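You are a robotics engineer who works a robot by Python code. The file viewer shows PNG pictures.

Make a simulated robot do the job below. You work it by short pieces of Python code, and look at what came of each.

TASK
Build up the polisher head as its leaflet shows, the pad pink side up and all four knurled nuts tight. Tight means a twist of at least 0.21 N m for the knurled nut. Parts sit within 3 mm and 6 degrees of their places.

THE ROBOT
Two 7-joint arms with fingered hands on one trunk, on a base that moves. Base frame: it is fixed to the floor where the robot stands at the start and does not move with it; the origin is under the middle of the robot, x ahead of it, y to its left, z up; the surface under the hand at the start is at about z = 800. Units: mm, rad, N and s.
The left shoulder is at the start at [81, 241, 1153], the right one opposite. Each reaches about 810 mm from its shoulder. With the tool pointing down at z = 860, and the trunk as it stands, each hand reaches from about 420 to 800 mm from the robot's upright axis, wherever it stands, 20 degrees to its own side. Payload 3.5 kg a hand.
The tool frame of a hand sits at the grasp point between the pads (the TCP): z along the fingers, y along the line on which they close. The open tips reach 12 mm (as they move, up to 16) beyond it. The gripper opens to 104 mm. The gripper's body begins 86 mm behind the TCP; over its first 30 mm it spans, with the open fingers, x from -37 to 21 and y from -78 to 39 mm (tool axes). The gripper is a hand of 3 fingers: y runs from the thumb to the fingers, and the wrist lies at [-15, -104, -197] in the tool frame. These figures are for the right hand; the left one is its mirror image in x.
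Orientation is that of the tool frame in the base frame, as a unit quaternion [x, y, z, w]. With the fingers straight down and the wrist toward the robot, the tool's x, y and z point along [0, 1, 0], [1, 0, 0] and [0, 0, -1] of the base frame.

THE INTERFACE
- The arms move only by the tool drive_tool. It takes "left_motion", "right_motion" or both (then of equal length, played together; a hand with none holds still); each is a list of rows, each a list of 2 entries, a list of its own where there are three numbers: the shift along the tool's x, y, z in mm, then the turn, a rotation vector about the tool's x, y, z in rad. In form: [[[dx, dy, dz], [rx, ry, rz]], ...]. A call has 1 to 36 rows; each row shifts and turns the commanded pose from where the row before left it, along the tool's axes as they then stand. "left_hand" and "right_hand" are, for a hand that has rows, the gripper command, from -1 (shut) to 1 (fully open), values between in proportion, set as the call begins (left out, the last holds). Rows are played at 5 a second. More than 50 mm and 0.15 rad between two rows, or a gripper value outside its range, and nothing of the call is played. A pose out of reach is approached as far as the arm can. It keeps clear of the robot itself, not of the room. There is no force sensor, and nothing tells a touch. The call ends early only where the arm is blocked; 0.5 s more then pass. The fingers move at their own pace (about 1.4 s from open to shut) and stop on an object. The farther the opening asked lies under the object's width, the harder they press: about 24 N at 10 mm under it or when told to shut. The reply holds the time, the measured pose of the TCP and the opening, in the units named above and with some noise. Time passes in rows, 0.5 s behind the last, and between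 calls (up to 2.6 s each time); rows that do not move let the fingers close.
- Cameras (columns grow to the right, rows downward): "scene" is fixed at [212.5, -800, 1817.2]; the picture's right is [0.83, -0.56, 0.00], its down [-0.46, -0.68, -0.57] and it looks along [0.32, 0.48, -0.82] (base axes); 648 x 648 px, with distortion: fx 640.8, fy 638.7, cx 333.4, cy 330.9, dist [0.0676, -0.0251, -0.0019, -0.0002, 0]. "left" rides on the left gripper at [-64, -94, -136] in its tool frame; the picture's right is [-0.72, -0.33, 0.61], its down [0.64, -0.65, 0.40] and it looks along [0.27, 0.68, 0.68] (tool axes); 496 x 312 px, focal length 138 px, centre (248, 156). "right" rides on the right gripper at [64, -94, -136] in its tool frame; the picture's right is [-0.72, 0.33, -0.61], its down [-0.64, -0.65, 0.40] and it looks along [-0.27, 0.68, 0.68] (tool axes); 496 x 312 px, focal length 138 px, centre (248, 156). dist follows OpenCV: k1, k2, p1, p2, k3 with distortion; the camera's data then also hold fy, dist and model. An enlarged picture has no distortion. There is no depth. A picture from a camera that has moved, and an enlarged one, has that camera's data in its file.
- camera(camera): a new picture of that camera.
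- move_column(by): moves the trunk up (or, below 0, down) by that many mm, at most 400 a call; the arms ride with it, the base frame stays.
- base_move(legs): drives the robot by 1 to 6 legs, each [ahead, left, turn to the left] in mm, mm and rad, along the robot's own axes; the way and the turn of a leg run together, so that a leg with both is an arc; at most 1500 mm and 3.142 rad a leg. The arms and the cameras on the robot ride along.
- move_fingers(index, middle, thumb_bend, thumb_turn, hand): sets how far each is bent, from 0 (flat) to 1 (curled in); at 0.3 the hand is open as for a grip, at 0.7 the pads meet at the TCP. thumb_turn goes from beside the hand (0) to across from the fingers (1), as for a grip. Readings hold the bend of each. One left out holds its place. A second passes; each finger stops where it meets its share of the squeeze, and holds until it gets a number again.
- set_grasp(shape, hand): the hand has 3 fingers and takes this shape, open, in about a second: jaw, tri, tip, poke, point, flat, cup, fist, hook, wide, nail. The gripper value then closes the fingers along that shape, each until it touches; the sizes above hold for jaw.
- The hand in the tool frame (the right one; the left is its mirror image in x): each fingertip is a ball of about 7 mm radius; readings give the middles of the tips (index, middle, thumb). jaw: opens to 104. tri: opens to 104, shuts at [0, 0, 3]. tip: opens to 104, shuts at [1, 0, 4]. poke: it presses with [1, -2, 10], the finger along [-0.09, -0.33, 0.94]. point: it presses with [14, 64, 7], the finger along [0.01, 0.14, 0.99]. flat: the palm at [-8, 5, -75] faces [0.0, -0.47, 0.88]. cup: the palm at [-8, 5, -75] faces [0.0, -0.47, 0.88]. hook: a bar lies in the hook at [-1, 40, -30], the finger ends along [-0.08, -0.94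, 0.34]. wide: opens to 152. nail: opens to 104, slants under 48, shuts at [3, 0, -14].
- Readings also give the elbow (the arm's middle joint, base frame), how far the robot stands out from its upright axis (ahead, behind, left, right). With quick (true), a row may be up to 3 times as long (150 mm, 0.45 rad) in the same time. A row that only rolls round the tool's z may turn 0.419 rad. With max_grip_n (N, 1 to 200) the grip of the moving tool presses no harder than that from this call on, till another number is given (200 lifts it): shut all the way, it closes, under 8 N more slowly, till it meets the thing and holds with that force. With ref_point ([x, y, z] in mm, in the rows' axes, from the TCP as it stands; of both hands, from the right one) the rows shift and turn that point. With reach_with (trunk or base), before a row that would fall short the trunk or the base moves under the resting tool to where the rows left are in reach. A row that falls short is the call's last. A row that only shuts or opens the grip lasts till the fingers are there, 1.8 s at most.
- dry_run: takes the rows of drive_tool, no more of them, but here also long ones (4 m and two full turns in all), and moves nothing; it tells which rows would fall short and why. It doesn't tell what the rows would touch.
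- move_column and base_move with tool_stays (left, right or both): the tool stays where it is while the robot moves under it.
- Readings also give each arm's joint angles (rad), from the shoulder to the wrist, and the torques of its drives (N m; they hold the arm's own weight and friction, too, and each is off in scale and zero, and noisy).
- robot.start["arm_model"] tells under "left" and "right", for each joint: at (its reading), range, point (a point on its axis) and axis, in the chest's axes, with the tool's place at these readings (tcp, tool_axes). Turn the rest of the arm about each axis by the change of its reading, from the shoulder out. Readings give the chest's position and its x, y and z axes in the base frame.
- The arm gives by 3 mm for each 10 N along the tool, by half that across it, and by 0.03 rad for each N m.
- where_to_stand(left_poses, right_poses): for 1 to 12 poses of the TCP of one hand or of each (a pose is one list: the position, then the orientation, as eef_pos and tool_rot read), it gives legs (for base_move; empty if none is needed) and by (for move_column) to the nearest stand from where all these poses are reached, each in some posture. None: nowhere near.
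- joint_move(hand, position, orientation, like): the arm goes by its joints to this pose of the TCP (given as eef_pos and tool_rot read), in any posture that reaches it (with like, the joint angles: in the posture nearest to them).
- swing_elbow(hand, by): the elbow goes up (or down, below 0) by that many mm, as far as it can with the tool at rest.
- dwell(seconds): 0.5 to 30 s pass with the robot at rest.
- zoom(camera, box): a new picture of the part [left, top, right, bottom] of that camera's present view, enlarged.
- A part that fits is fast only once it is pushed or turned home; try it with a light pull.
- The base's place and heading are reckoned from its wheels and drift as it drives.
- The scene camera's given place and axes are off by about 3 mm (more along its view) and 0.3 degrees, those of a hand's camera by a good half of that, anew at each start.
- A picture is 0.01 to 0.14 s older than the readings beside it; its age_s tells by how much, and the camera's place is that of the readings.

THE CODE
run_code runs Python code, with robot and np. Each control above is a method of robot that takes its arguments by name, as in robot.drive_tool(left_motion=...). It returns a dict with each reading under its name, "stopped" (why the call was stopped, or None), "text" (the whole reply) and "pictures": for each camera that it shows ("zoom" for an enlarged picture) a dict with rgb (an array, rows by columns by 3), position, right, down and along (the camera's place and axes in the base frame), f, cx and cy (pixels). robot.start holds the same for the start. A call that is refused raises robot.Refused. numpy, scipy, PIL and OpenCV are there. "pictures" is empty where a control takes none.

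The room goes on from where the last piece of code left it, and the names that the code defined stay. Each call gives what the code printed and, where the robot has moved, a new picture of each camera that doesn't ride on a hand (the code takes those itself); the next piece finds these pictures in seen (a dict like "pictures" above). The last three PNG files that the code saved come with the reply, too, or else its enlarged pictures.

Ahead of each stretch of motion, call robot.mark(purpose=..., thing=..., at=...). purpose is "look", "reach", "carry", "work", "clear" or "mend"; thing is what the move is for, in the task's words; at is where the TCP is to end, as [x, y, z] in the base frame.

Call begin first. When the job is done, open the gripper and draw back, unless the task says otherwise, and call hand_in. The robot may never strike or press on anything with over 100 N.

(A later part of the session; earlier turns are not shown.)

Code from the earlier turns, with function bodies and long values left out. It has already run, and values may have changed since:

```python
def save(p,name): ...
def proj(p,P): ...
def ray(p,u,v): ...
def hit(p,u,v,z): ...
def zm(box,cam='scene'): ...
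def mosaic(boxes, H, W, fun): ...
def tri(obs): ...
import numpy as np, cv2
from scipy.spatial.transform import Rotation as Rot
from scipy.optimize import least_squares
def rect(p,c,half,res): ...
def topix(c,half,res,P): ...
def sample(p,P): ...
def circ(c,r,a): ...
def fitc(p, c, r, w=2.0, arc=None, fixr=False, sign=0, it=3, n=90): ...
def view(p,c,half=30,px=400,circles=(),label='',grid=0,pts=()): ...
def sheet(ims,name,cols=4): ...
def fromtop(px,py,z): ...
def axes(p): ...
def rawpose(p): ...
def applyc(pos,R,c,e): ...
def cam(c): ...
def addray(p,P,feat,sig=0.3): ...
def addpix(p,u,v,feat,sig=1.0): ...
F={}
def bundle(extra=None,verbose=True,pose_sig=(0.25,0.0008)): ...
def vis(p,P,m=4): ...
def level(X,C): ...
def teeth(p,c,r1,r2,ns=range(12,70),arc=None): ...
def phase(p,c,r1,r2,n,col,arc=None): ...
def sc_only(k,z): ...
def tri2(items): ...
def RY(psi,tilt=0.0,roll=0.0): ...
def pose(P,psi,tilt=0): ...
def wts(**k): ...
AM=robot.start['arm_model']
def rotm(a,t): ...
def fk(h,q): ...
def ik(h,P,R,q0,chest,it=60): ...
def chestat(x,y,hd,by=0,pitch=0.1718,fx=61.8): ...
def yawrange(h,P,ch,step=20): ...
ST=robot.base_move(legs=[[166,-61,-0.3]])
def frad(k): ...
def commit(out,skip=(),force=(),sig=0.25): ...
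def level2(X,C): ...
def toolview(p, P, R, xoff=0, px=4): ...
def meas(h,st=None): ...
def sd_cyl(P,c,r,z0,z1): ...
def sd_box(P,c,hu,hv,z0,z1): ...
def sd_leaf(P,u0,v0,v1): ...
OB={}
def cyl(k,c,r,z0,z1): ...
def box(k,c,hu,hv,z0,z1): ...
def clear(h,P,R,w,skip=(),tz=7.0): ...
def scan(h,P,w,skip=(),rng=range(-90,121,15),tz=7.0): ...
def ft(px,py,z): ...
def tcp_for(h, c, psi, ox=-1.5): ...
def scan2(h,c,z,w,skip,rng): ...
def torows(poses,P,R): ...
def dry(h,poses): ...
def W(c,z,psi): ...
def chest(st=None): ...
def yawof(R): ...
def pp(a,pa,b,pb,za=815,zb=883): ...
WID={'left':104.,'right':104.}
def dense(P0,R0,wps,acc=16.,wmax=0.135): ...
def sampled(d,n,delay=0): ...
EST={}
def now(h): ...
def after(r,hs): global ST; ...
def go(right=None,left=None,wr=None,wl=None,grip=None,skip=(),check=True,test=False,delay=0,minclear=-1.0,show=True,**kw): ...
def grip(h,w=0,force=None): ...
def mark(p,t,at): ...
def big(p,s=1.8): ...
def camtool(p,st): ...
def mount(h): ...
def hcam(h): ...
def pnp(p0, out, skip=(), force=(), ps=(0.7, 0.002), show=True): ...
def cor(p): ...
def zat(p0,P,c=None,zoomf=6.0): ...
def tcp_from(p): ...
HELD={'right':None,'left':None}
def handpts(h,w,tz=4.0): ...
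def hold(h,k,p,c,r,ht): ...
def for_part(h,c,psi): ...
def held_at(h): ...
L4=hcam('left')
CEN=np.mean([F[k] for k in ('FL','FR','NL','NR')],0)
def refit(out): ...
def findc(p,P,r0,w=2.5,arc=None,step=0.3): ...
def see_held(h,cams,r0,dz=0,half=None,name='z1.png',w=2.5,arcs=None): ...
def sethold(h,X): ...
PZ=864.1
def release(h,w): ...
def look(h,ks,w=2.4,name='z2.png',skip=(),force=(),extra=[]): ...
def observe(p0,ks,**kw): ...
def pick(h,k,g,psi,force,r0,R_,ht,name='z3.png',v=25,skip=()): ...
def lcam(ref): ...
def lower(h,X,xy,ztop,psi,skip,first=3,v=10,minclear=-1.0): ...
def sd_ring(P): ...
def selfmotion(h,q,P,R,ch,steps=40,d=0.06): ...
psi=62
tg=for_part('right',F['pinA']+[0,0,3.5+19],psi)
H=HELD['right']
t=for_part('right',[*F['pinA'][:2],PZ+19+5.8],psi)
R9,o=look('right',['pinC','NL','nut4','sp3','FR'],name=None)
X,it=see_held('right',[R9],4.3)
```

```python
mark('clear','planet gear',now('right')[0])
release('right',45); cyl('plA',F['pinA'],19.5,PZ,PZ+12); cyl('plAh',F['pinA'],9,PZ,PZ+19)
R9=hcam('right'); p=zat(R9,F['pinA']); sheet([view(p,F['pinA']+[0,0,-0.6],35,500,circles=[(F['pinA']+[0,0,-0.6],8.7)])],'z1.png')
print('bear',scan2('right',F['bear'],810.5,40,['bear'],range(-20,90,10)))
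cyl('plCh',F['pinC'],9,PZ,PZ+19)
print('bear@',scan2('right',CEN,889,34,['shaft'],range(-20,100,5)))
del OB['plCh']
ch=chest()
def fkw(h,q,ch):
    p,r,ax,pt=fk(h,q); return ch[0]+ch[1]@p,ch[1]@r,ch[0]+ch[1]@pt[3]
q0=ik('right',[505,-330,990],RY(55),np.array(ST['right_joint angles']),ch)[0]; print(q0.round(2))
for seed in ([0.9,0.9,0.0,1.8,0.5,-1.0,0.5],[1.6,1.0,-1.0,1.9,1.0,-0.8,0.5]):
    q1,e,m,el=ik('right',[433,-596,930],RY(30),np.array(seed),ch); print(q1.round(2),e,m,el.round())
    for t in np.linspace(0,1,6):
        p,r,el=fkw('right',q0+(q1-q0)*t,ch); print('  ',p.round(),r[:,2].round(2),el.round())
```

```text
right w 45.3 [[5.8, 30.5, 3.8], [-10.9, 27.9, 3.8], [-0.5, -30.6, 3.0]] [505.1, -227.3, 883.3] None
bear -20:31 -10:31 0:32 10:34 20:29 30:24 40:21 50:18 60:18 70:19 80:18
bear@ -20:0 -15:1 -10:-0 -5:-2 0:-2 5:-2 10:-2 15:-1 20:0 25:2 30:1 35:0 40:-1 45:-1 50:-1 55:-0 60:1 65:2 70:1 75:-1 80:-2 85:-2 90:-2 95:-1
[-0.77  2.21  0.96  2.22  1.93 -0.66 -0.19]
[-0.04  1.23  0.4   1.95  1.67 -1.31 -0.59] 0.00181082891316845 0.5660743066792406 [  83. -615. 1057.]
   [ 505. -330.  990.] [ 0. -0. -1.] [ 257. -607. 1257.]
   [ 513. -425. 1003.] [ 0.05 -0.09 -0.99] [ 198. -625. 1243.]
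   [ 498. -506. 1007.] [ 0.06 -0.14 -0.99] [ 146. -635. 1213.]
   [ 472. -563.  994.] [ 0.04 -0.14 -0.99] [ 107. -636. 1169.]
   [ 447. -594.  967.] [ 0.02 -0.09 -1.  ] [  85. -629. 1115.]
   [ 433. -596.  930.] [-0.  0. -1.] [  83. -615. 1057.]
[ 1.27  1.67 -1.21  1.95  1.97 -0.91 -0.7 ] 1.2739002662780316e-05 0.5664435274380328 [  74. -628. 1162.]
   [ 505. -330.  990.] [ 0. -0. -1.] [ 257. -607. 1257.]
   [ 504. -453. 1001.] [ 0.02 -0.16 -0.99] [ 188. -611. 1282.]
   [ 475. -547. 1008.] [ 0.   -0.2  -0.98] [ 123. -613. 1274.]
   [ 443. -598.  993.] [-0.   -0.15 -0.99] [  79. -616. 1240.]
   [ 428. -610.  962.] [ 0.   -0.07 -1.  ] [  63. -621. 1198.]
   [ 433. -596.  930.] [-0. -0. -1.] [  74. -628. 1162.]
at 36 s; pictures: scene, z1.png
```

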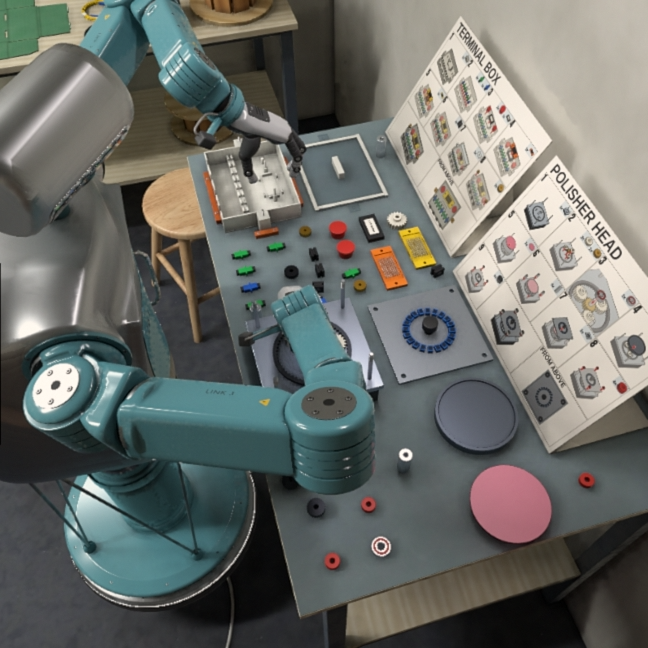

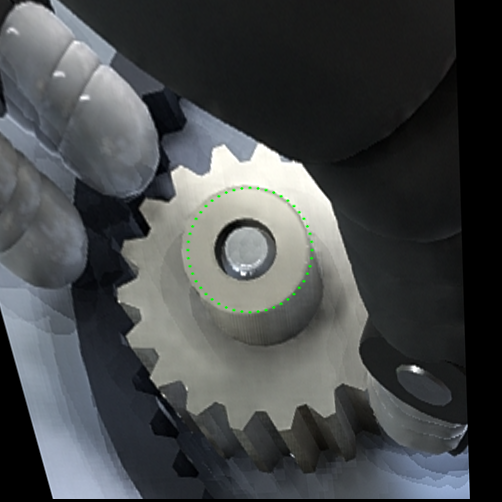

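```python
gl=tcp_for('left',F['pl3'],29,-2.2); gl[2]=811.5
gr=tcp_for('right',F['bear'],25,-2.2); gr[2]=810.3
mark('reach','planet gear',gl)
P=now('right')[0]; EST.pop('right',None); EST['left']=tcp_from(L4)
go(right=[W(P,950,62)+(46,40),W([505,-330],990,55)],left=[W(gl,930,29)+(46,60),W(gl,850,29)],wl=51,minclear=-2)
mark('reach','bearing',gr)
r=robot.joint_move(hand='right',position=[float(gr[0]),float(gr[1]),875.],orientation=Rot.from_matrix(RY(25)).as_quat().tolist(),like=[0.0,1.15,0.4,1.9,1.6,-1.3,-0.5]); after(r,0); EST.pop('right',None)
print(r['right_eef_pos'],r['right_joint angles'],r['right_elbow'],r['stopped'],r['clock'])
L8,oL=look('left',['pl3','nut4','sp4','hFL','hNL','hFR','hNR'],name='z1.png')
R8,oR=look('right',['bear','sp1','sp2','red1','red2','red3','nut1','nut2','nut3','red4'])
sheet([big(L8),big(zat(L8,F['pl3'],zoomf=3))],'z3.png',2)
```

```text
right rows 12 clear 3.3 ring @0
left rows 12 clear 23.6 pl3 @11
right at [ 504.9 -329.3  988.7] err [-0.1  0.7 -1.3] [0.32 0.26 0.45] w 45.1 stopped None
left at [878.4 -50.8 849.2] err [ 3.9  0.2 -0.8] [-0.21 -0.14  0.49] w 52.0 stopped None
[431.5, -594.9, 874.8] [-0.093, 1.087, 0.363, 1.963, 1.494, -1.246, -0.565] [75.0, -598.2, 1021.0] None 41.9
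pnp left [-0.61 -0.09 -0.23] [-1.1  0.3  0. ] {'pl3': 0.05}
tcp [877.4 -51.3 850.2] read [877.9 -51.3 850. ] yaw 29.5
pnp right [-0.04 -0.08 -0.79] [-0.8 -0.3 -1.5] {'sp1': 0.43, 'sp2': 0.06, 'red1': 0.1, 'red2': 0.03, 'red3': 0.06, 'nut1': 0.05, 'nut2': 0.04, 'nut3': 0.04}
tcp [ 430.8 -594.4  874.5] read [ 431.5 -594.9  874.8] yaw 25.0
at 42 s; pictures: scene, z1.png, z2.png, z3.png
```

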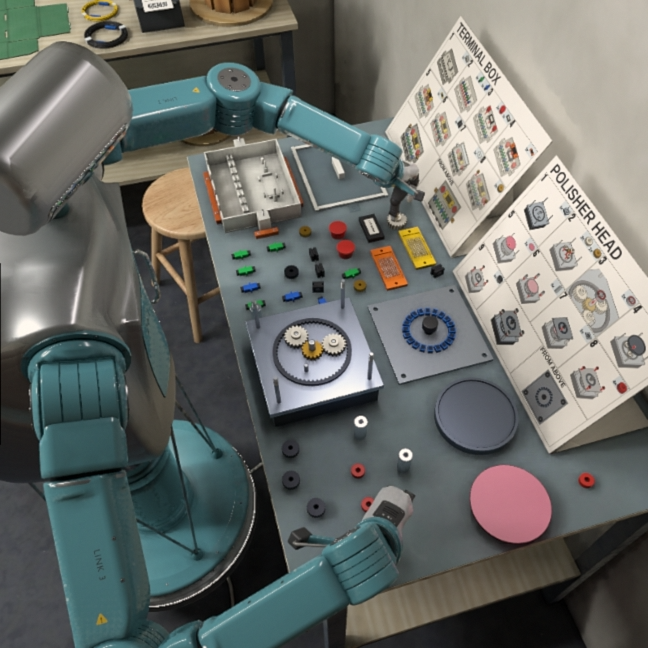

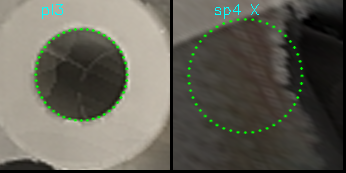

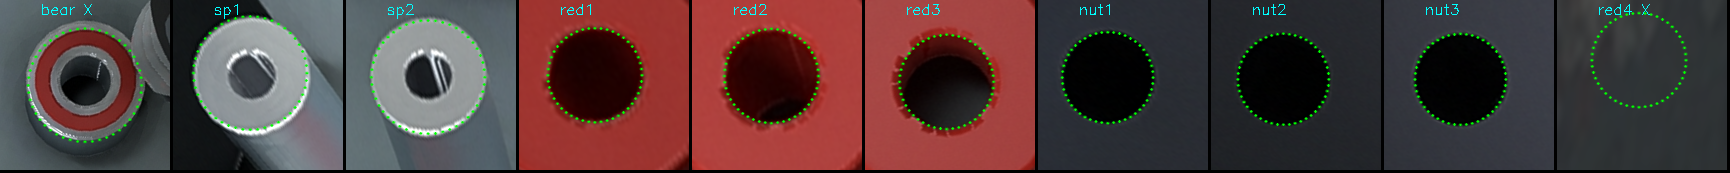

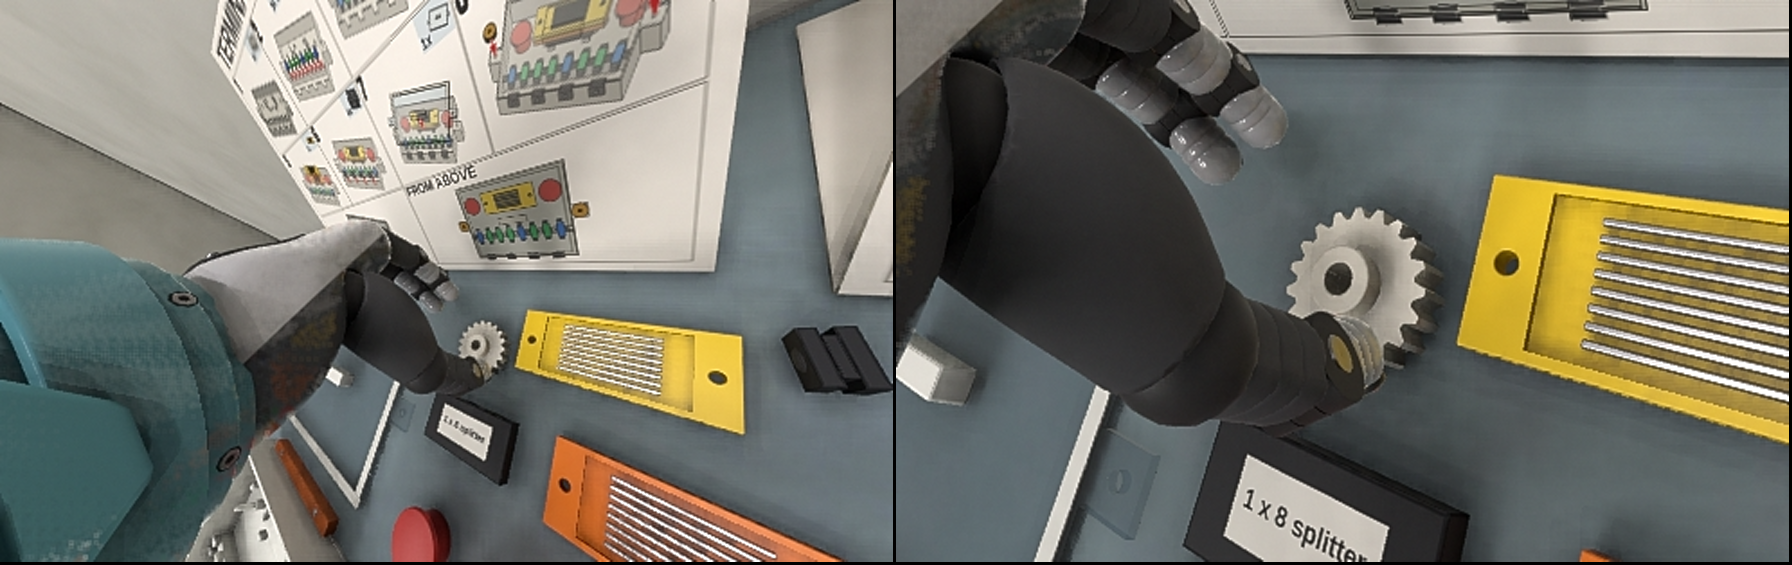

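```python
p=zat(R8,F['bear']); c,r,e=fitc(p,F['bear'],12.4,w=1.0); c2,r2,e2=fitc(p,F['bear'],8.7,w=1.0); print(c,r,e,c2,r2,e2,F['bear'])
F['bear'][:2]=c[:2]; RB=r
gr=tcp_for('right',F['bear'],25,-2.2); gr[2]=809.3; gl[2]=811.0
mark('reach','planet gear and bearing',gl)
go(right=[(gr,RY(25),25)],left=[(gl,RY(29),25)],wr=40,skip=['bear','pl3'])
r=robot.drive_tool(right_motion=[[[0,0,0],[0,0,0]]],left_motion=[[[0,0,0],[0,0,0]]],right_hand=-1,left_hand=-1,max_grip_n=12); after(r,0)
for h in WID: WID[h]=r[h+'_gripper_width']; print(h,WID[h],r[h+'_fingertips'],r[h+'_eef_pos'])
ims=[]
for h,k,r0,R_,ht in (('right','bear',RB,14,8),('left','pl3',4.3,19.5,19)):
    p0=hcam(h); p=zat(p0,F[k]); c,r,e=findc(p,F[k],r0,4); print('r %.2f e %.2f'%(r,e))
    ims.append(view(p,F[k],R_+10,450,circles=[(c,r0)])); hold(h,k,p0,c,R_,ht); EST[h]=tcp_from(p0)
sheet(ims,'z1.png')
```

```text
[ 432.3713671  -597.14408832  807.29145885] 12.75324198282579 0.028036428358536487 [ 432.36416495 -597.13565558  807.29145885] 8.792891249096163 0.03157030173718005 [ 431.81816597 -596.76559217  807.29145885]
right rows 5 clear 25.9 red2 @4
left rows 5 clear 8.3 yellow @3
right at [ 431.9 -595.2  812.2] err [ 0.5 -0.   2.9] [ 0.04 -0.16  0.16] w 40.6 stopped None
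left at [874.4 -51.7 811.2] err [-0.1 -0.7  0.2] [-0.06 -0.1  -0.08] w 51.8 stopped None
left 40.7 [[-5.8, 26.7, 4.3], [11.3, 25.1, 4.7], [0.2, -29.6, 2.6]] [874.8, -51.6, 811.5]
right 27.3 [[5.9, 20.9, 3.7], [-11.6, 18.9, 4.6], [-0.4, -21.4, 2.7]] [431.8, -594.9, 812.4]
r 12.74 e 0.04
held bear [-2.2   0.39  3.96] tcp [ 431.5 -594.5  811.3]
r 4.31 e 0.03
held pl3 [ 0.84 -0.74 -6.41] tcp [875.  -49.7 811.8]
at 44 s; pictures: scene, z1.png
```

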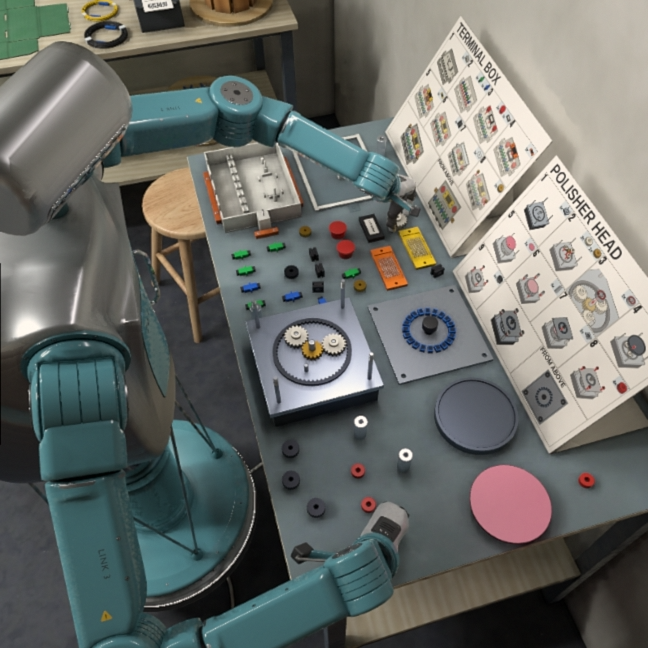

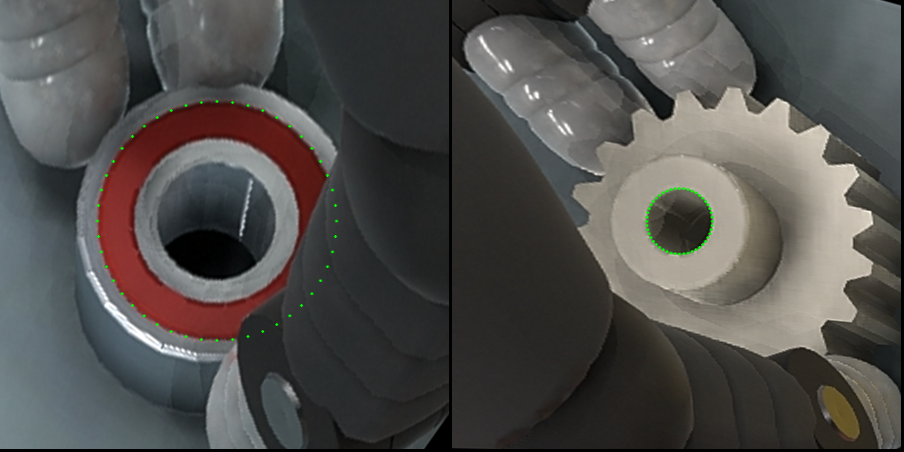

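```python
mark('carry','planet gear',now('left')[0]+[0,0,90])
r=robot.move_column(by=90); after(r,0); EST.clear(); print(r['text'])
ims=[]
for h,r0 in (('right',RB),('left',4.3)):
    p0=hcam(h); EST[h]=tcp_from(p0); P=held_at(h); p=zat(p0,P); c,r,e=findc(p,P,r0,3); print(h,(c-P).round(2),'r %.2f e %.2f'%(r,e)); ims.append(view(p,P,28,450,circles=[(c,r0)]))
sheet(ims,'z1.png')
```

```text
clock: 46.0
left_eef_pos: [873.0, -50.0, 897.9]
left_tool_rot: [0.508, 0.861, 0.0, 0.001]
left_gripper_width: 33.2
left_shape: jaw
left_bend: [0.58, 0.58, 0.56, 1.0]
left_fingertips: [[-5.8, 23.1, 3.7], [11.4, 22.5, 4.0], [0.1, -25.9, 2.3]]
left_joint angles: [1.18, 0.209, -0.956, 0.798, 0.269, -1.367, 1.319]
left_joint torques: [16.26, 0.4, 2.22, 2.79, -0.67, 0.08, 0.02]
left_elbow: [553.8, 83.6, 1119.7]
right_eef_pos: [432.0, -596.0, 899.1]
right_tool_rot: [0.538, 0.843, 0.0, 0.004]
right_gripper_width: 21.4
right_shape: jaw
right_bend: [0.62, 0.63, 0.6, 1.0]
right_fingertips: [[6.2, 16.9, 3.5], [-10.8, 15.9, 4.0], [0.4, -19.4, 2.7]]
right_joint angles: [-0.016, 1.035, 0.091, 1.789, 1.428, -1.115, -0.675]
right_joint torques: [6.41, 9.42, 7.79, 1.41, 0.58, 0.47, 0.17]
right_elbow: [73.3, -583.8, 1089.2]
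trunk travel left (down, up): [-340.0, 414.0]
robot x, y, heading: [156.1, -86.5, -0.3]
stands out: [717.0, 240.0, 357.0, 570.0]
chest position: [191.1, -96.3, 1245.0]
chest axes: [[0.9499, -0.2967, -0.0982], [0.2981, 0.9545, -0.0001], [0.0937, -0.0292, 0.9952]]
right [-1.95  1.4   0.  ] r 12.65 e 0.16
left [-0.37  0.17  0.  ] r 4.27 e 0.05
at 46 s; pictures: scene, z1.png
```

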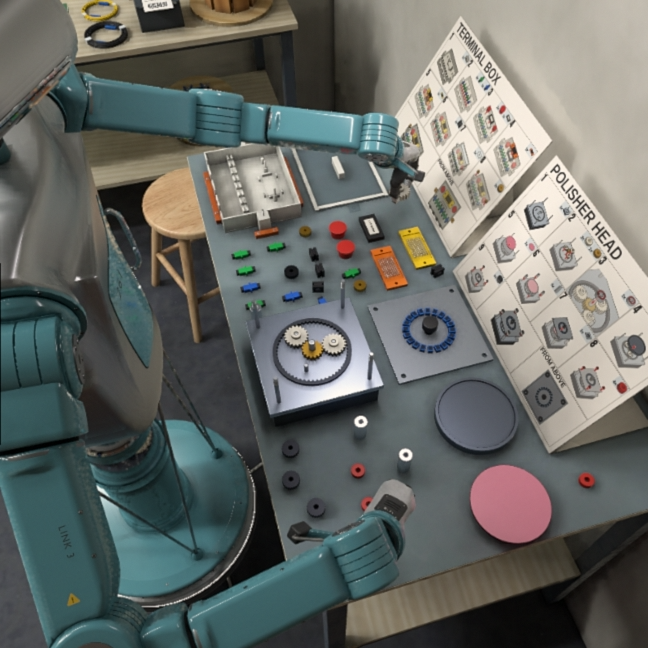

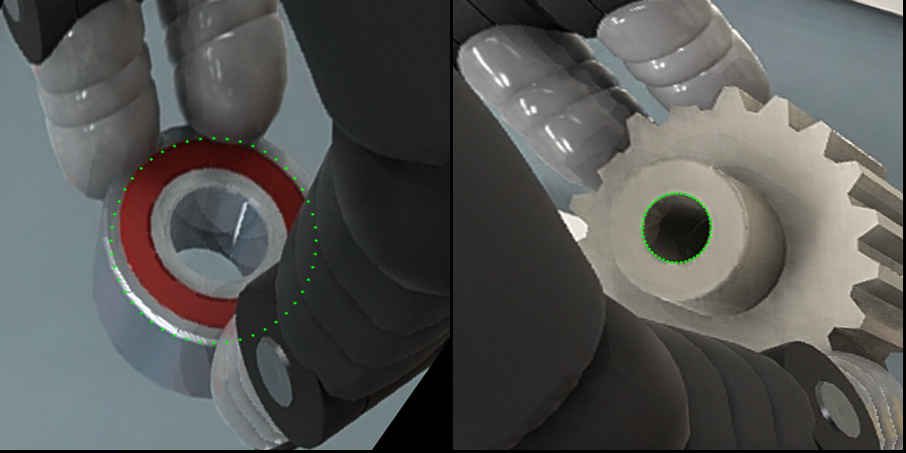

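```python
lib11=r'''
def circ3(c,n,r,a):
    e1=np.cross([0,1,0],n); e1/=np.linalg.norm(e1); e2=np.cross(n,e1); return c+r*(np.outer(np.cos(a),e1)+np.outer(np.sin(a),e2))
def nvec(t): n=np.array([t[0],t[1],1.]); return n/np.linalg.norm(n)
def draw3(p,cs,s=1.8,col=(0,255,0)):
    im=big(p,s).copy()
    for c,n,r in cs:
        for u,v in proj(p,circ3(np.array(c,float),np.array(n,float),r,np.linspace(0,6.283,60))): cv2.circle(im,(int((u*s-.5)*8),int((v*s-.5)*8)),8,col,-1,cv2.LINE_AA,3)
    return im
def fit3(items,c,t=(0,0),w=1.5,it=5,zsig=None):
    # items: (picture, radius, dz along the normal, arc or None)
    x=np.array([*c,*t],float); z0=c[2]
    for k in range(it):
        n=nvec(x[3:]); D=[]
        for p,r,dz,arc in items:
            a=np.linspace(0,2*np.pi,120,endpoint=False) if arc is None else np.radians(np.linspace(arc[0]-arc[1],arc[0]+arc[1],100)); tt=np.linspace(-w,w,41)
            I=sample(p,np.concatenate([circ3(x[:3]+dz*n,n,r+d,a) for d in tt])).reshape(41,len(a),3); g=np.linalg.norm(np.gradient(I,axis=0),axis=2)*np.exp(-(tt/(1.3*w))**2)[:,None]
            j=g.argmax(0); Q=np.array([circ3(x[:3]+dz*n,n,r+tt[jj],a[i:i+1])[0] for i,jj in enumerate(j)]); d=Q-p['position']
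            D.append((p['position'],d/np.linalg.norm(d,axis=1)[:,None],r,dz,np.sqrt(np.minimum(g.max(0)/np.median(g.max(0)),1.3))))
        def f(y):
            n=nvec(y[3:]); out=[]
            for o,d,r,dz,ww in D:
                cc=y[:3]+dz*n; Q=o+d*(((cc-o)@n)/(d@n))[:,None]; out.append(ww*(np.linalg.norm(Q-cc,axis=1)-r))
            return np.concatenate(out+[[(y[2]-z0)/zsig*.3 if zsig else 0]])
        s=least_squares(f,x,loss='cauchy',f_scale=0.12,x_scale=[1,1,1,.05,.05]); x=s.x; w=max(w*0.7,0.6)
    return x[:3],nvec(x[3:]),float(np.median(np.abs(s.fun)))
'''
exec(lib11)
p0=hcam('right'); EST['right']=tcp_from(p0); P=held_at('right'); p=zat(p0,P)
im=p['rgb'].astype(int); m=((im[...,0]-im[...,1]>40)&(im[...,0]>60)).astype(np.uint8)
cs,_=cv2.findContours(m,cv2.RETR_LIST,cv2.CHAIN_APPROX_NONE); pts=max(cs,key=len)[:,0]+.5
D=np.array([ray(p,u,v) for u,v in pts])
def f(y):
    n=nvec(y[3:]); Q=p['position']+D*(((y[:3]-p['position'])@n)/(D@n))[:,None]; r=np.linalg.norm(Q-y[:3],axis=1); return np.where(np.abs(r-12.65)<np.abs(r-8.89),r-12.65,r-8.89)
best=min((least_squares(f,[*(P+[-1,0,0]),a,b],loss='cauchy',f_scale=.2,x_scale=[1,1,1,.05,.05]) for a in (-.3,0,.3) for b in (-.3,0,.3)),key=lambda s:s.cost); x=best.x
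c,n,e=fit3([(p,12.75,0,None),(p,8.79,0,None)],x[:3],x[3:],w=0.8)
Pt,Rt=now('right'); print('tool c',(Rt.T@(c-Pt)).round(2),'n tool',(Rt.T@n).round(3),'tilt',np.degrees(np.arccos(n[2])),n,e)
sheet([draw3(p,[(c,n,12.75),(c,n,8.79),(c-9*n,n,15)])],'z1.png')
```

```text
tool c [-2.37  1.47  6.52] n tool [-0.136  0.028 -0.99 ] tilt 7.628280013276602 [ 0.07604841 -0.10880275  0.99115014] 0.03797269085319104
at 46 s; pictures: z1.png
```

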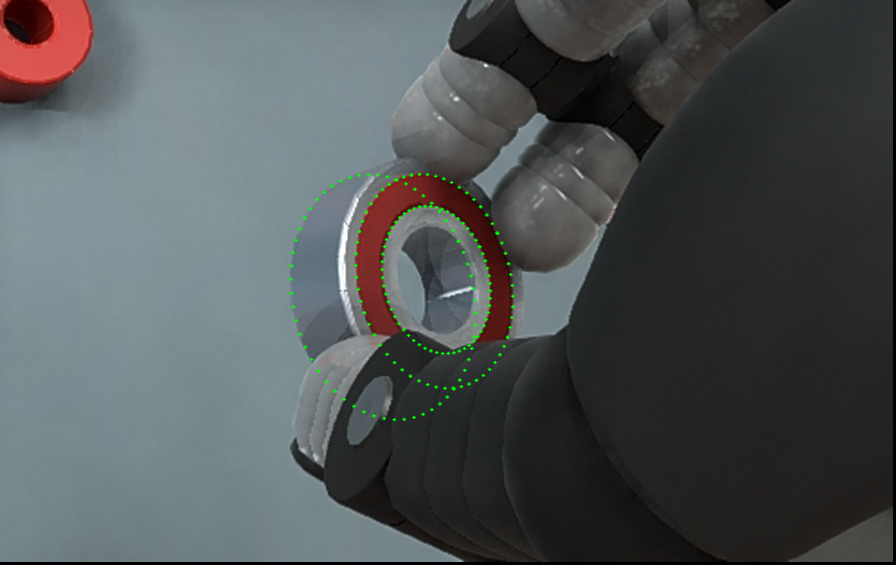

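```python
HELD['right']['c']=Rt.T@(c-Pt)
tb=for_part('right',[F['bear'][0],F['bear'][1],808.1+0.8],25)
psiC=-35; EST['left']=tcp_from(hcam('left')); tg=for_part('left',F['pinC']+[0,0,5+19],psiC); P=now('left')[0]
mark('mend','bearing',tb[0])
go(right=[W(tb[0],tb[0][2]+15,25)+(25,0),tb+(5,)],left=[W([800,-95],975,15)+(46,50),W(tg[0],975,psiC)+(46,40),tg+(30,)])
L9,o=look('left',['shaft','FL','FR','NL','NR','sp1','sp2','nut1','nut2','nut3','red1','red2','hFR','hNR'])
S9=cam('scene')
X,it=see_held('left',[L9,S9],4.3); print('off',(X-F['pinC']).round(2))
R9,oR=look('right',['sp1','sp2','red1','red2','red3','nut1','nut2','nut3'],name=None)
P=held_at('right'); p=zat(R9,P); c,n,e=fit3([(p,12.75,0,None),(p,8.79,0,None)],P,(0.04,-0.05),w=2.0,it=7); print(c,n,e,ST['right_fingertips'])
sheet([draw3(p,[(c,n,12.75),(c,n,8.79),(c-9*n,n,15)])],'z3.png')
```

```text
right rows 16 clear 30.2 red2 @15
left rows 16 clear 5.0 pinC @15
right at [ 429.2 -594.7  818.5] err [-0.8  0.9  3.1] [0.06 0.1  0.16] w 22.6 stopped None
left at [ 488.8 -296.   900.8] err [ 0.1 -0.6 -0.5] [ 0.46 -0.15  0.03] w 33.4 stopped None
pnp left [ 0.47  1.01 -0.13] [-1.1 -1.4 -0.7] {'FR': 0.06, 'NR': 0.07, 'sp1': 0.11, 'sp2': 0.02, 'nut1': 0.09, 'nut2': 0.06, 'nut3': 0.08, 'red1': 0.03, 'red2': 0.05, 'hFR': 0.06}
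tcp [ 489.3 -294.   901.2] read [ 488.8 -296.   900.8] yaw -34.8
left [ 489.21 -292.8   907.63] r 4.27 e 0.04
scene [ 489.69 -293.1   907.63] r 4.29 e 0.04
pred [ 489.12 -292.97  907.63] tri [ 489.86 -292.77  906.96] gap [np.float64(0.05), np.float64(0.05)]
off [ 1.3   1.55 23.24]
pnp right [0.28 0.63 0.74] [ 2.  -1.3  0.1] {'sp1': 0.05, 'sp2': 0.13, 'red1': 0.07, 'red2': 0.07, 'red3': 0.08, 'nut1': 0.08, 'nut2': 0.06, 'nut3': 0.04}
tcp [ 429.  -594.3  817.4] read [ 429.2 -594.7  818.5] yaw 25.0
[ 432.19621569 -595.65210628  811.35450342] [0.11097948 0.03683346 0.99313989] 0.12447034825647943 [[6.2, 16.9, 3.5], [-11.1, 13.4, 4.1], [-0.2, -19.7, 2.1]]
at 50 s; pictures: scene, z2.png, z1.png, z3.png
```

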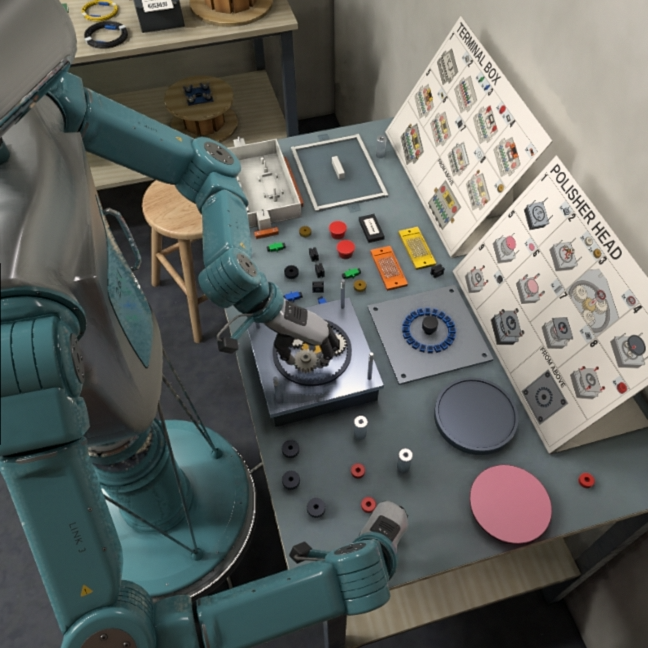

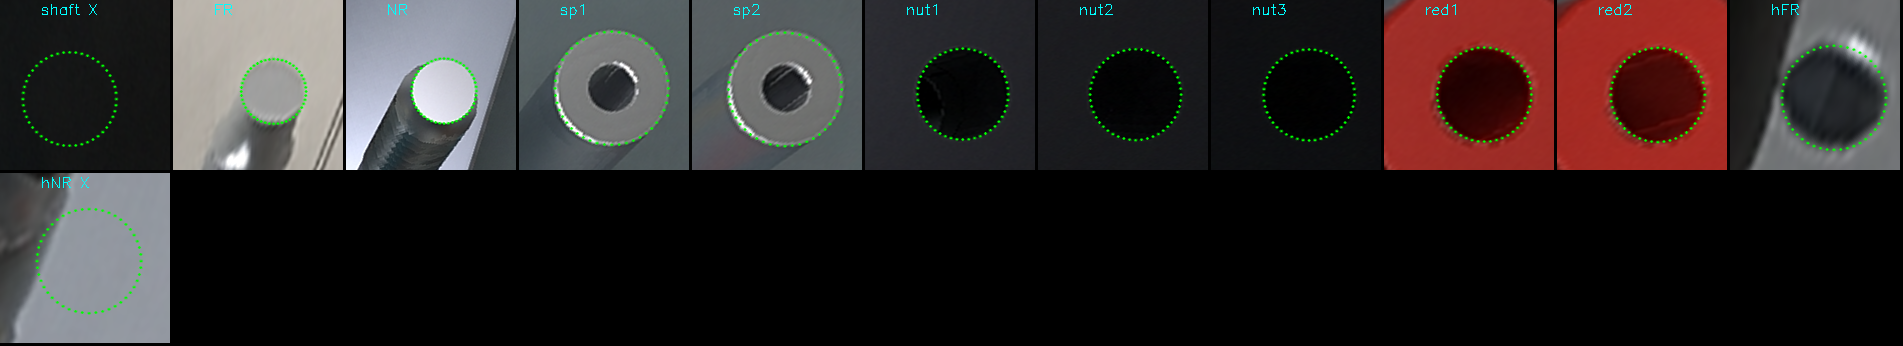

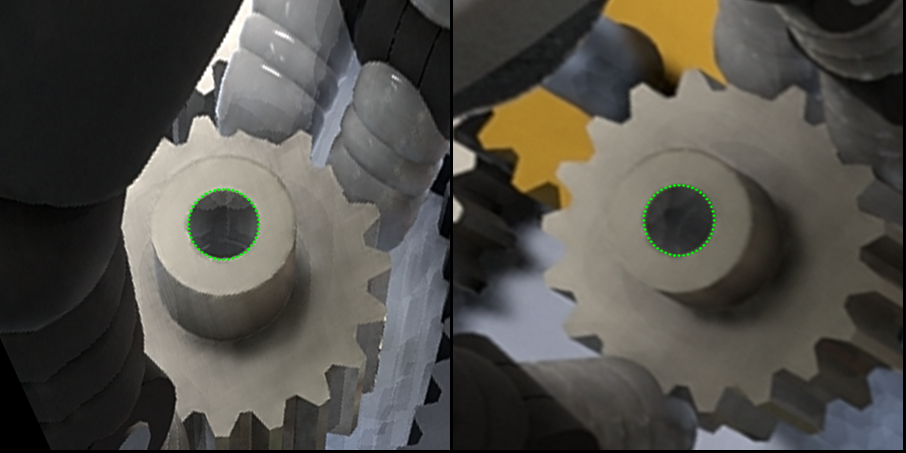

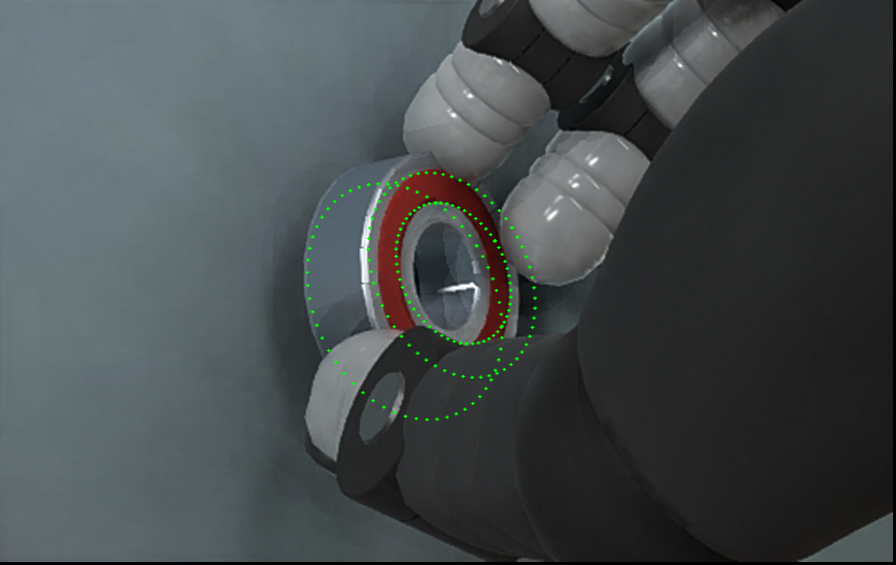

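```python
X=X+[-0.25,0,0.2]; sethold('left',X); xy=F['pinC']; z=X[2]
ws=[for_part('left',[xy[0],xy[1],z-2],psiC)+(4,0),for_part('left',[xy[0],xy[1],z-10],psiC)+(6,0),for_part('left',[xy[0],xy[1],PZ+19+2.5],psiC)+(10,)]
mark('carry','planet gear',ws[-1][0]); HELD['right']=None
P=now('right')[0]
go(left=ws,right=[(P+[0,0,0.01],now('right')[1])],wr=42,skip=['pinC'],minclear=-1.5)
L9,o=look('left',['FR','NR','sp1','sp2','nut1','nut2','red1','red2'],name=None); S9=cam('scene')
X,it=see_held('left',[L9,S9],4.3); print('off',(X-F['pinC']).round(2))
R9,oR=look('right',['sp1','sp2','red1','red2','red3','nut1','nut2','nut3'],name=None)
P=np.array([*F['bear'][:2],808.1]); p=zat(R9,P); c,r,e=findc(p,P,8.79,6); print(c,r,e)
c,n,e=fit3([(p,12.75,0,None),(p,8.79,0,None)],c,(0,0),w=1.0); print(c,n,e,ST['right_fingertips'])
sheet([draw3(p,[(c,n,12.75),(c,n,8.79),(c-9*n,n,15)])],'z3.png')
```

```text
right rows 4 clear 26.1 red2 @0
left rows 4 clear 1.5 ring @3
right at [ 429.7 -595.4  817. ] err [ 0.7 -1.1 -0.4] [0.06 0.07 0.16] w 40.5 stopped None
left at [ 488.  -298.4  880.5] err [-0.2 -2.8  0.8] [-0.05  0.1  -0.49] w 33.7 stopped None
pnp left [-0.46 -0.11  0.03] [ 0.9  0.  -1.3] {'NR': 0.09, 'sp1': 0.06, 'sp2': 0.04, 'nut1': 0.03, 'nut2': 0.06, 'red1': 0.13, 'red2': 0.03}
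tcp [ 488.1 -295.6  881. ] read [ 488.  -298.4  880.5] yaw -35.4
left [ 488.47 -294.41  886.92] r 4.29 e 0.04
scene [ 488.58 -294.12  886.92] r 4.28 e 0.04
pred [ 488.45 -294.29  886.92] tri [ 488.43 -294.33  887.11] gap [np.float64(0.12), np.float64(0.12)]
off [-0.12 -0.01  3.38]
pnp right [0.31 0.68 0.69] [ 2.  -1.6  0.1] {'sp1': 0.01, 'sp2': 0.15, 'red1': 0.02, 'red2': 0.08, 'red3': 0.08, 'nut1': 0.07, 'nut2': 0.08, 'nut3': 0.05}
tcp [ 429.  -594.2  816.8] read [ 429.7 -595.4  817. ] yaw 25.0
[ 428.88147091 -594.03060298  808.1       ] 8.766337267745238 0.038955383130597224
[ 429.31261417 -594.09074603  807.52577544] [-0.00249981  0.00155438  0.99999567] 0.029374584308886585 [[5.9, 28.7, 4.2], [-11.3, 27.4, 3.7], [0.1, -28.8, 3.1]]
at 51 s; pictures: scene, z1.png, z3.png
```

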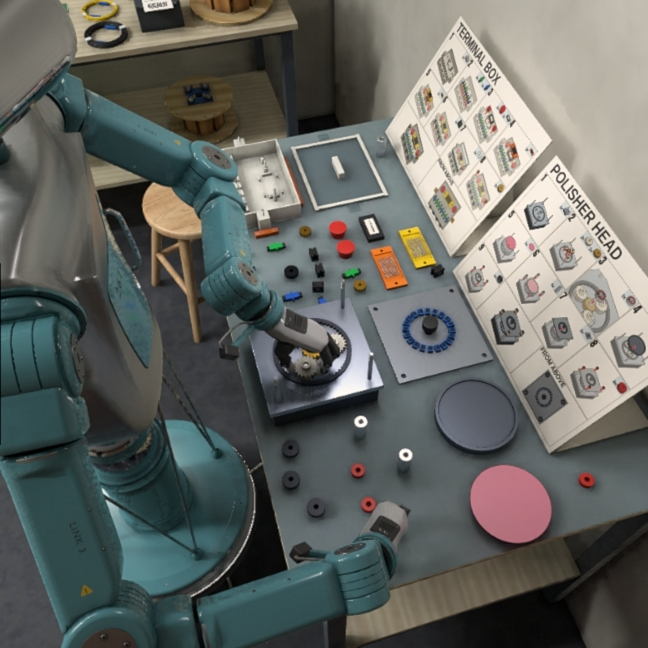

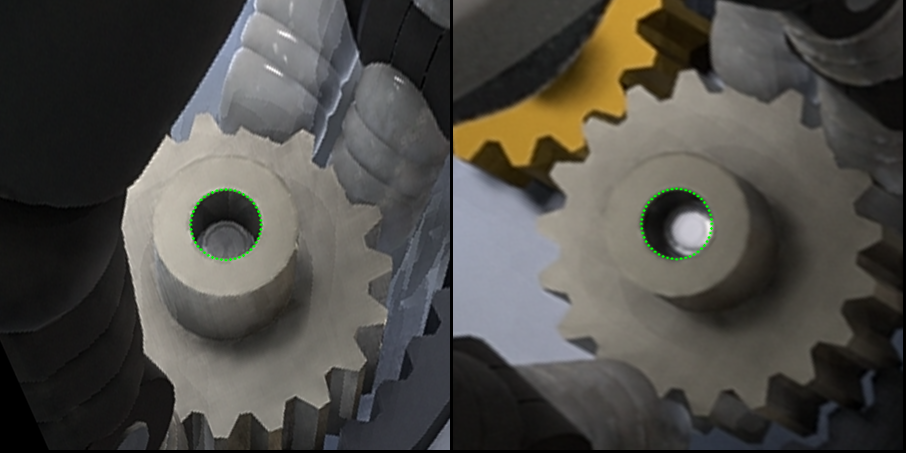

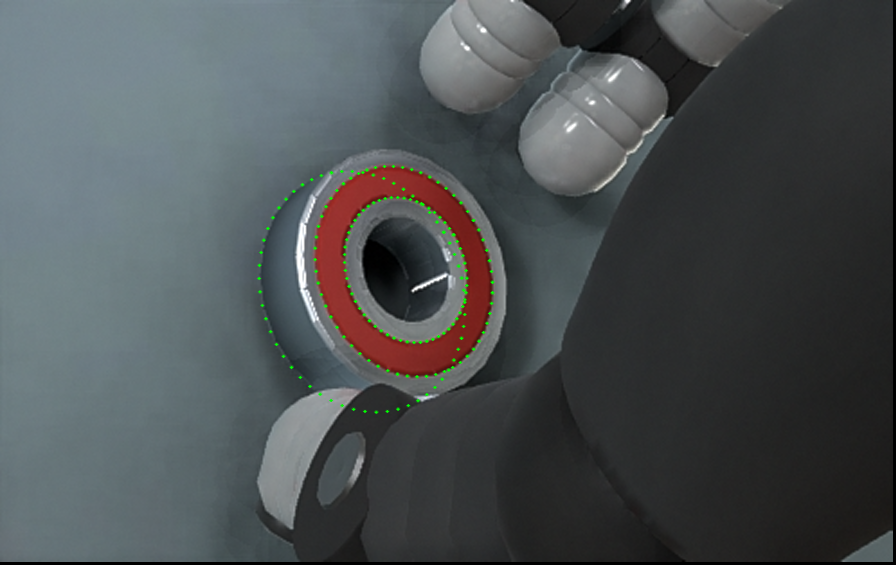

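```python
F['bear']=np.array([429.2,-594.1,807.8]); gr=tcp_for('right',F['bear'],25,-2.3); gr[2]=807.3
mark('mend','bearing',gr); HELD['left']=None
P,R=now('left')
go(right=[W(gr,812,25)+(4,0),(gr,RY(25),3)],left=[(P+[0,0,.01],R)],wl=45,skip=['bear','ring'])
R9,oR=look('right',['sp1','sp2','red1','red2','red3','nut1','nut2','nut3'],name=None); print(ST['right_fingertips'])
cyl('plC',F['pinC'],19.5,PZ,PZ+12); cyl('plCh',F['pinC'],9,PZ,PZ+19)
p=zat(R9,F['bear']); L9=hcam('left'); q=zat(L9,F['pinC'])
sheet([big(p),view(q,F['pinC']+[0,0,-.6],35,500,circles=[(F['pinC']+[0,0,-.6],8.7)])],'z1.png')
```

```text
right rows 4 clear 21.9 red2 @3
left rows 4 clear 5.6 base @0
right at [ 429.6 -592.8  811.8] err [ 1.4 -0.8  4.5] [ 0.13 -0.22  0.16] w 41.9 stopped None
left at [ 487.7 -298.1  880.8] err [-0.4 -2.5 -0.2] [-0.11 -0.13 -0.09] w 43.3 stopped None
pnp right [ 0.07 -0.64  0.11] [-1.4 -1.1  0.3] {'sp1': 0.16, 'red1': 0.03, 'red2': 0.04, 'red3': 0.08, 'nut1': 0.12, 'nut2': 0.06, 'nut3': 0.04}
tcp [ 429.  -592.1  811.7] read [ 429.6 -592.8  811.8] yaw 25.1
[[5.5, 26.0, 4.1], [-11.5, 28.6, 3.6], [0.1, -28.8, 3.1]]
at 52 s; pictures: scene, z1.png
```

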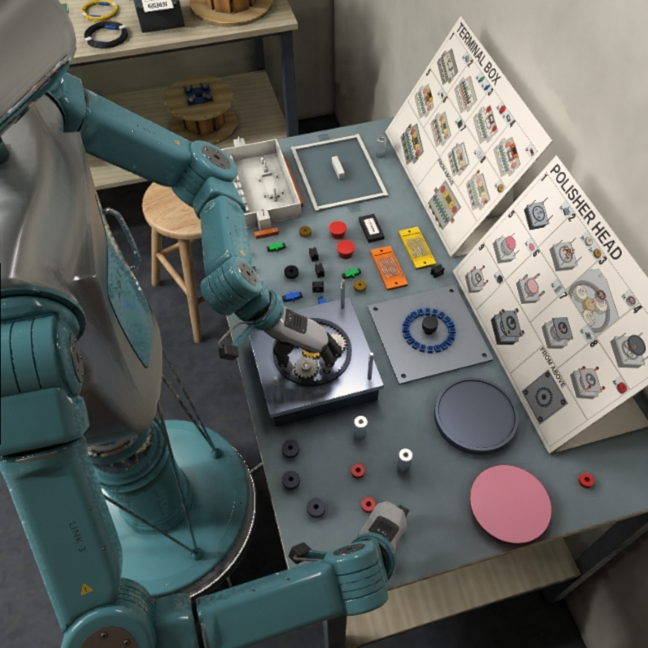

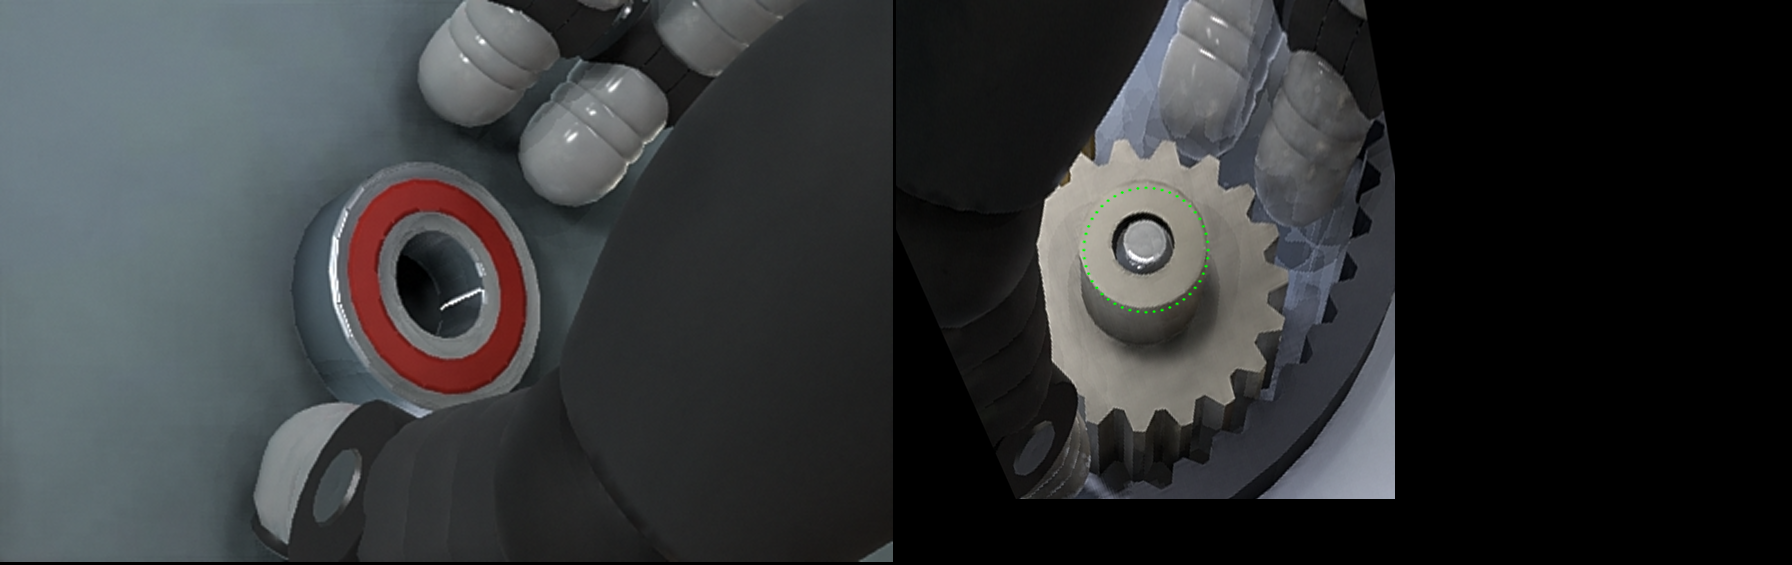

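```python
mark('mend','bearing',[429,-594,828])
Pl=now('left')[0]; Pr,Rr=now('right')
go(right=[W(F['bear'],826,14)],left=[W(Pl,975,psiC)+(46,45),W([520,-60],1000,-42)],minclear=-2)
r=robot.set_grasp(shape='nail',hand='right'); after(r,0); print(r['right_fingertips'],r['right_gripper_width'],r['right_bend'])
grip('right',42,5); print(ST['right_bend'])
R9,oR=look('right',['sp1','sp2','red1','red2','red3','nut1','nut2','nut3'],name=None)
L10,oL=look('left',['shaft','FL','FR','NL','NR','sp1','sp2','nut1','nut4','red1','hFR','hNR','hNL','hFL','sp3'])
S9=cam('scene'); Pr,Rr=now('right')
sheet([big(zat(R9,Pr,zoomf=3)),zat(S9,Pr)['rgb'],big(zat(L10,CEN*[1,1,0]+[0,0,880],zoomf=4))],'z1.png',2)
```

```text
right rows 10 clear 23.0 red2 @0
left rows 10 clear 6.3 plC @0
left hand would fall short: row 8, 9, 10 (row 8: joint 4 at its end (1 is at the shoulder); short by 25.0 mm and 0.017 rad; the last pose is in reach with the trunk moved by 100.0 mm; with reach_with the robot looks for a place from which the rows are in reach)
left fingertips at the last pose, as now bent (base frame): [[536.0, -82.0, 995.0], [547.0, -69.0, 996.0], [497.0, -39.0, 996.0]]
right fingertips at the last pose, as now bent (base frame): [[454.0, -582.0, 817.0], [459.0, -598.0, 817.0], [401.0, -601.0, 819.0]]
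Traceback (most recent call last):
  File "code54", line 4, in <module>
    go(right=[W(F['bear'],826,14)],left=[W(Pl,975,psiC)+(46,45),W([520,-60],1000,-42)],minclear=-2)
    ~~^^^^^^^^^^^^^^^^^^^^^^^^^^^^^^^^^^^^^^^^^^^^^^^^^^^^^^^^^^^^^^^^^^^^^^^^^^^^^^^^^^^^^^^^^^^^^
Exception: short
at 52 s; pictures: scene
```

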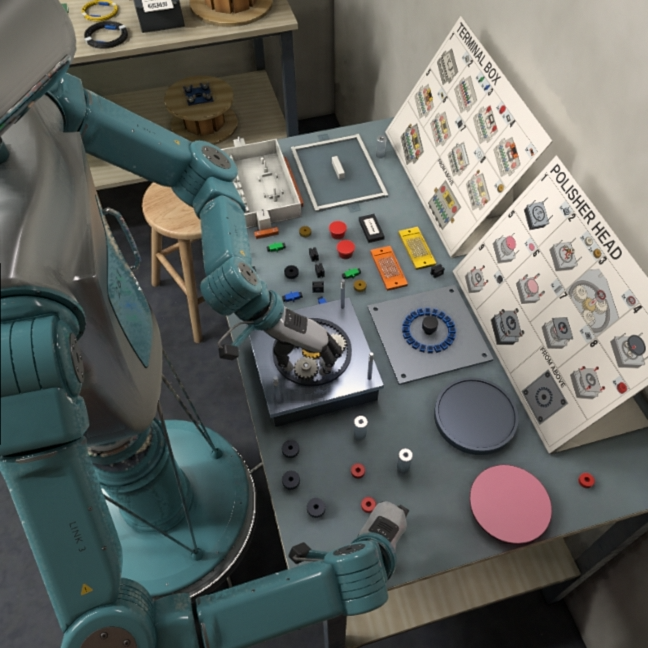

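```python
go(right=[W(F['bear'],828,14)],left=[W(Pl,975,psiC)+(46,45),W([610,-90],985,-40)],minclear=-2)
r=robot.set_grasp(shape='nail',hand='right'); after(r,0); print(r['right_fingertips'],r['right_gripper_width'],r['right_bend'])
grip('right',42,5); print(ST['right_bend'])
R9,oR=look('right',['sp1','sp2','red1','red2','red3','nut1','nut2','nut3'],name=None)
L10,oL=look('left',['shaft','FL','FR','NL','NR','sp1','sp2','nut1','nut4','red1','hFR','hNR','hNL','hFL','sp3'])
S9=cam('scene'); Pr,Rr=now('right')
sheet([big(zat(R9,Pr,zoomf=3)),zat(S9,Pr)['rgb'],big(zat(L10,CEN*[1,1,0]+[0,0,880],zoomf=4))],'z1.png',2)
```

```text
right rows 10 clear 23.0 red2 @0
left rows 10 clear 6.2 plC @0
right at [ 428.9 -594.9  822.8] err [-0.3 -0.8 -5.2] [-0.04  0.32 -0.19] w 43.4 stopped None
left at [609.4 -87.4 985.2] err [-0.6  2.6  0.2] [-0.15  0.06  0.31] w 45.4 stopped None
[[0.5, 57.4, 2.2], [-9.3, -4.0, -42.7], [0.5, -57.7, 2.6]] 89.6 [0.32, 0.91, 0.35, 0.98]
right w 49.4 [[1.0, 29.5, -13.1], [-8.5, -2.8, -47.4], [0.2, -31.5, -14.5]] [428.9, -594.9, 822.7] None
[0.61, 0.93, 0.39, 1.0]
pnp right [-1.18  0.32 -0.23] [-0.7 -1.4 -0.1] {'red1': 0.07, 'red2': 0.02, 'red3': 0.05, 'nut1': 0.01, 'nut2': 0.03, 'nut3': 0.07}
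tcp [ 428.8 -594.   822.6] read [ 428.9 -594.9  822.7] yaw 13.9
pnp left [-0.58  0.53  0.78] [ 0.3  1.2 -0.9] {'shaft': 0.31, 'FL': 0.02, 'FR': 0.01, 'NL': 0.12, 'sp1': 0.07, 'sp2': 0.15, 'nut4': 0.07, 'red1': 0.06, 'hFR': 0.05, 'hNR': 0.04, 'hNL': 0.07, 'hFL': 0.11}
tcp [609.6 -86.9 985.5] read [609.4 -87.5 985.2] yaw -39.7
at 57 s; pictures: scene, z2.png, z1.png
```

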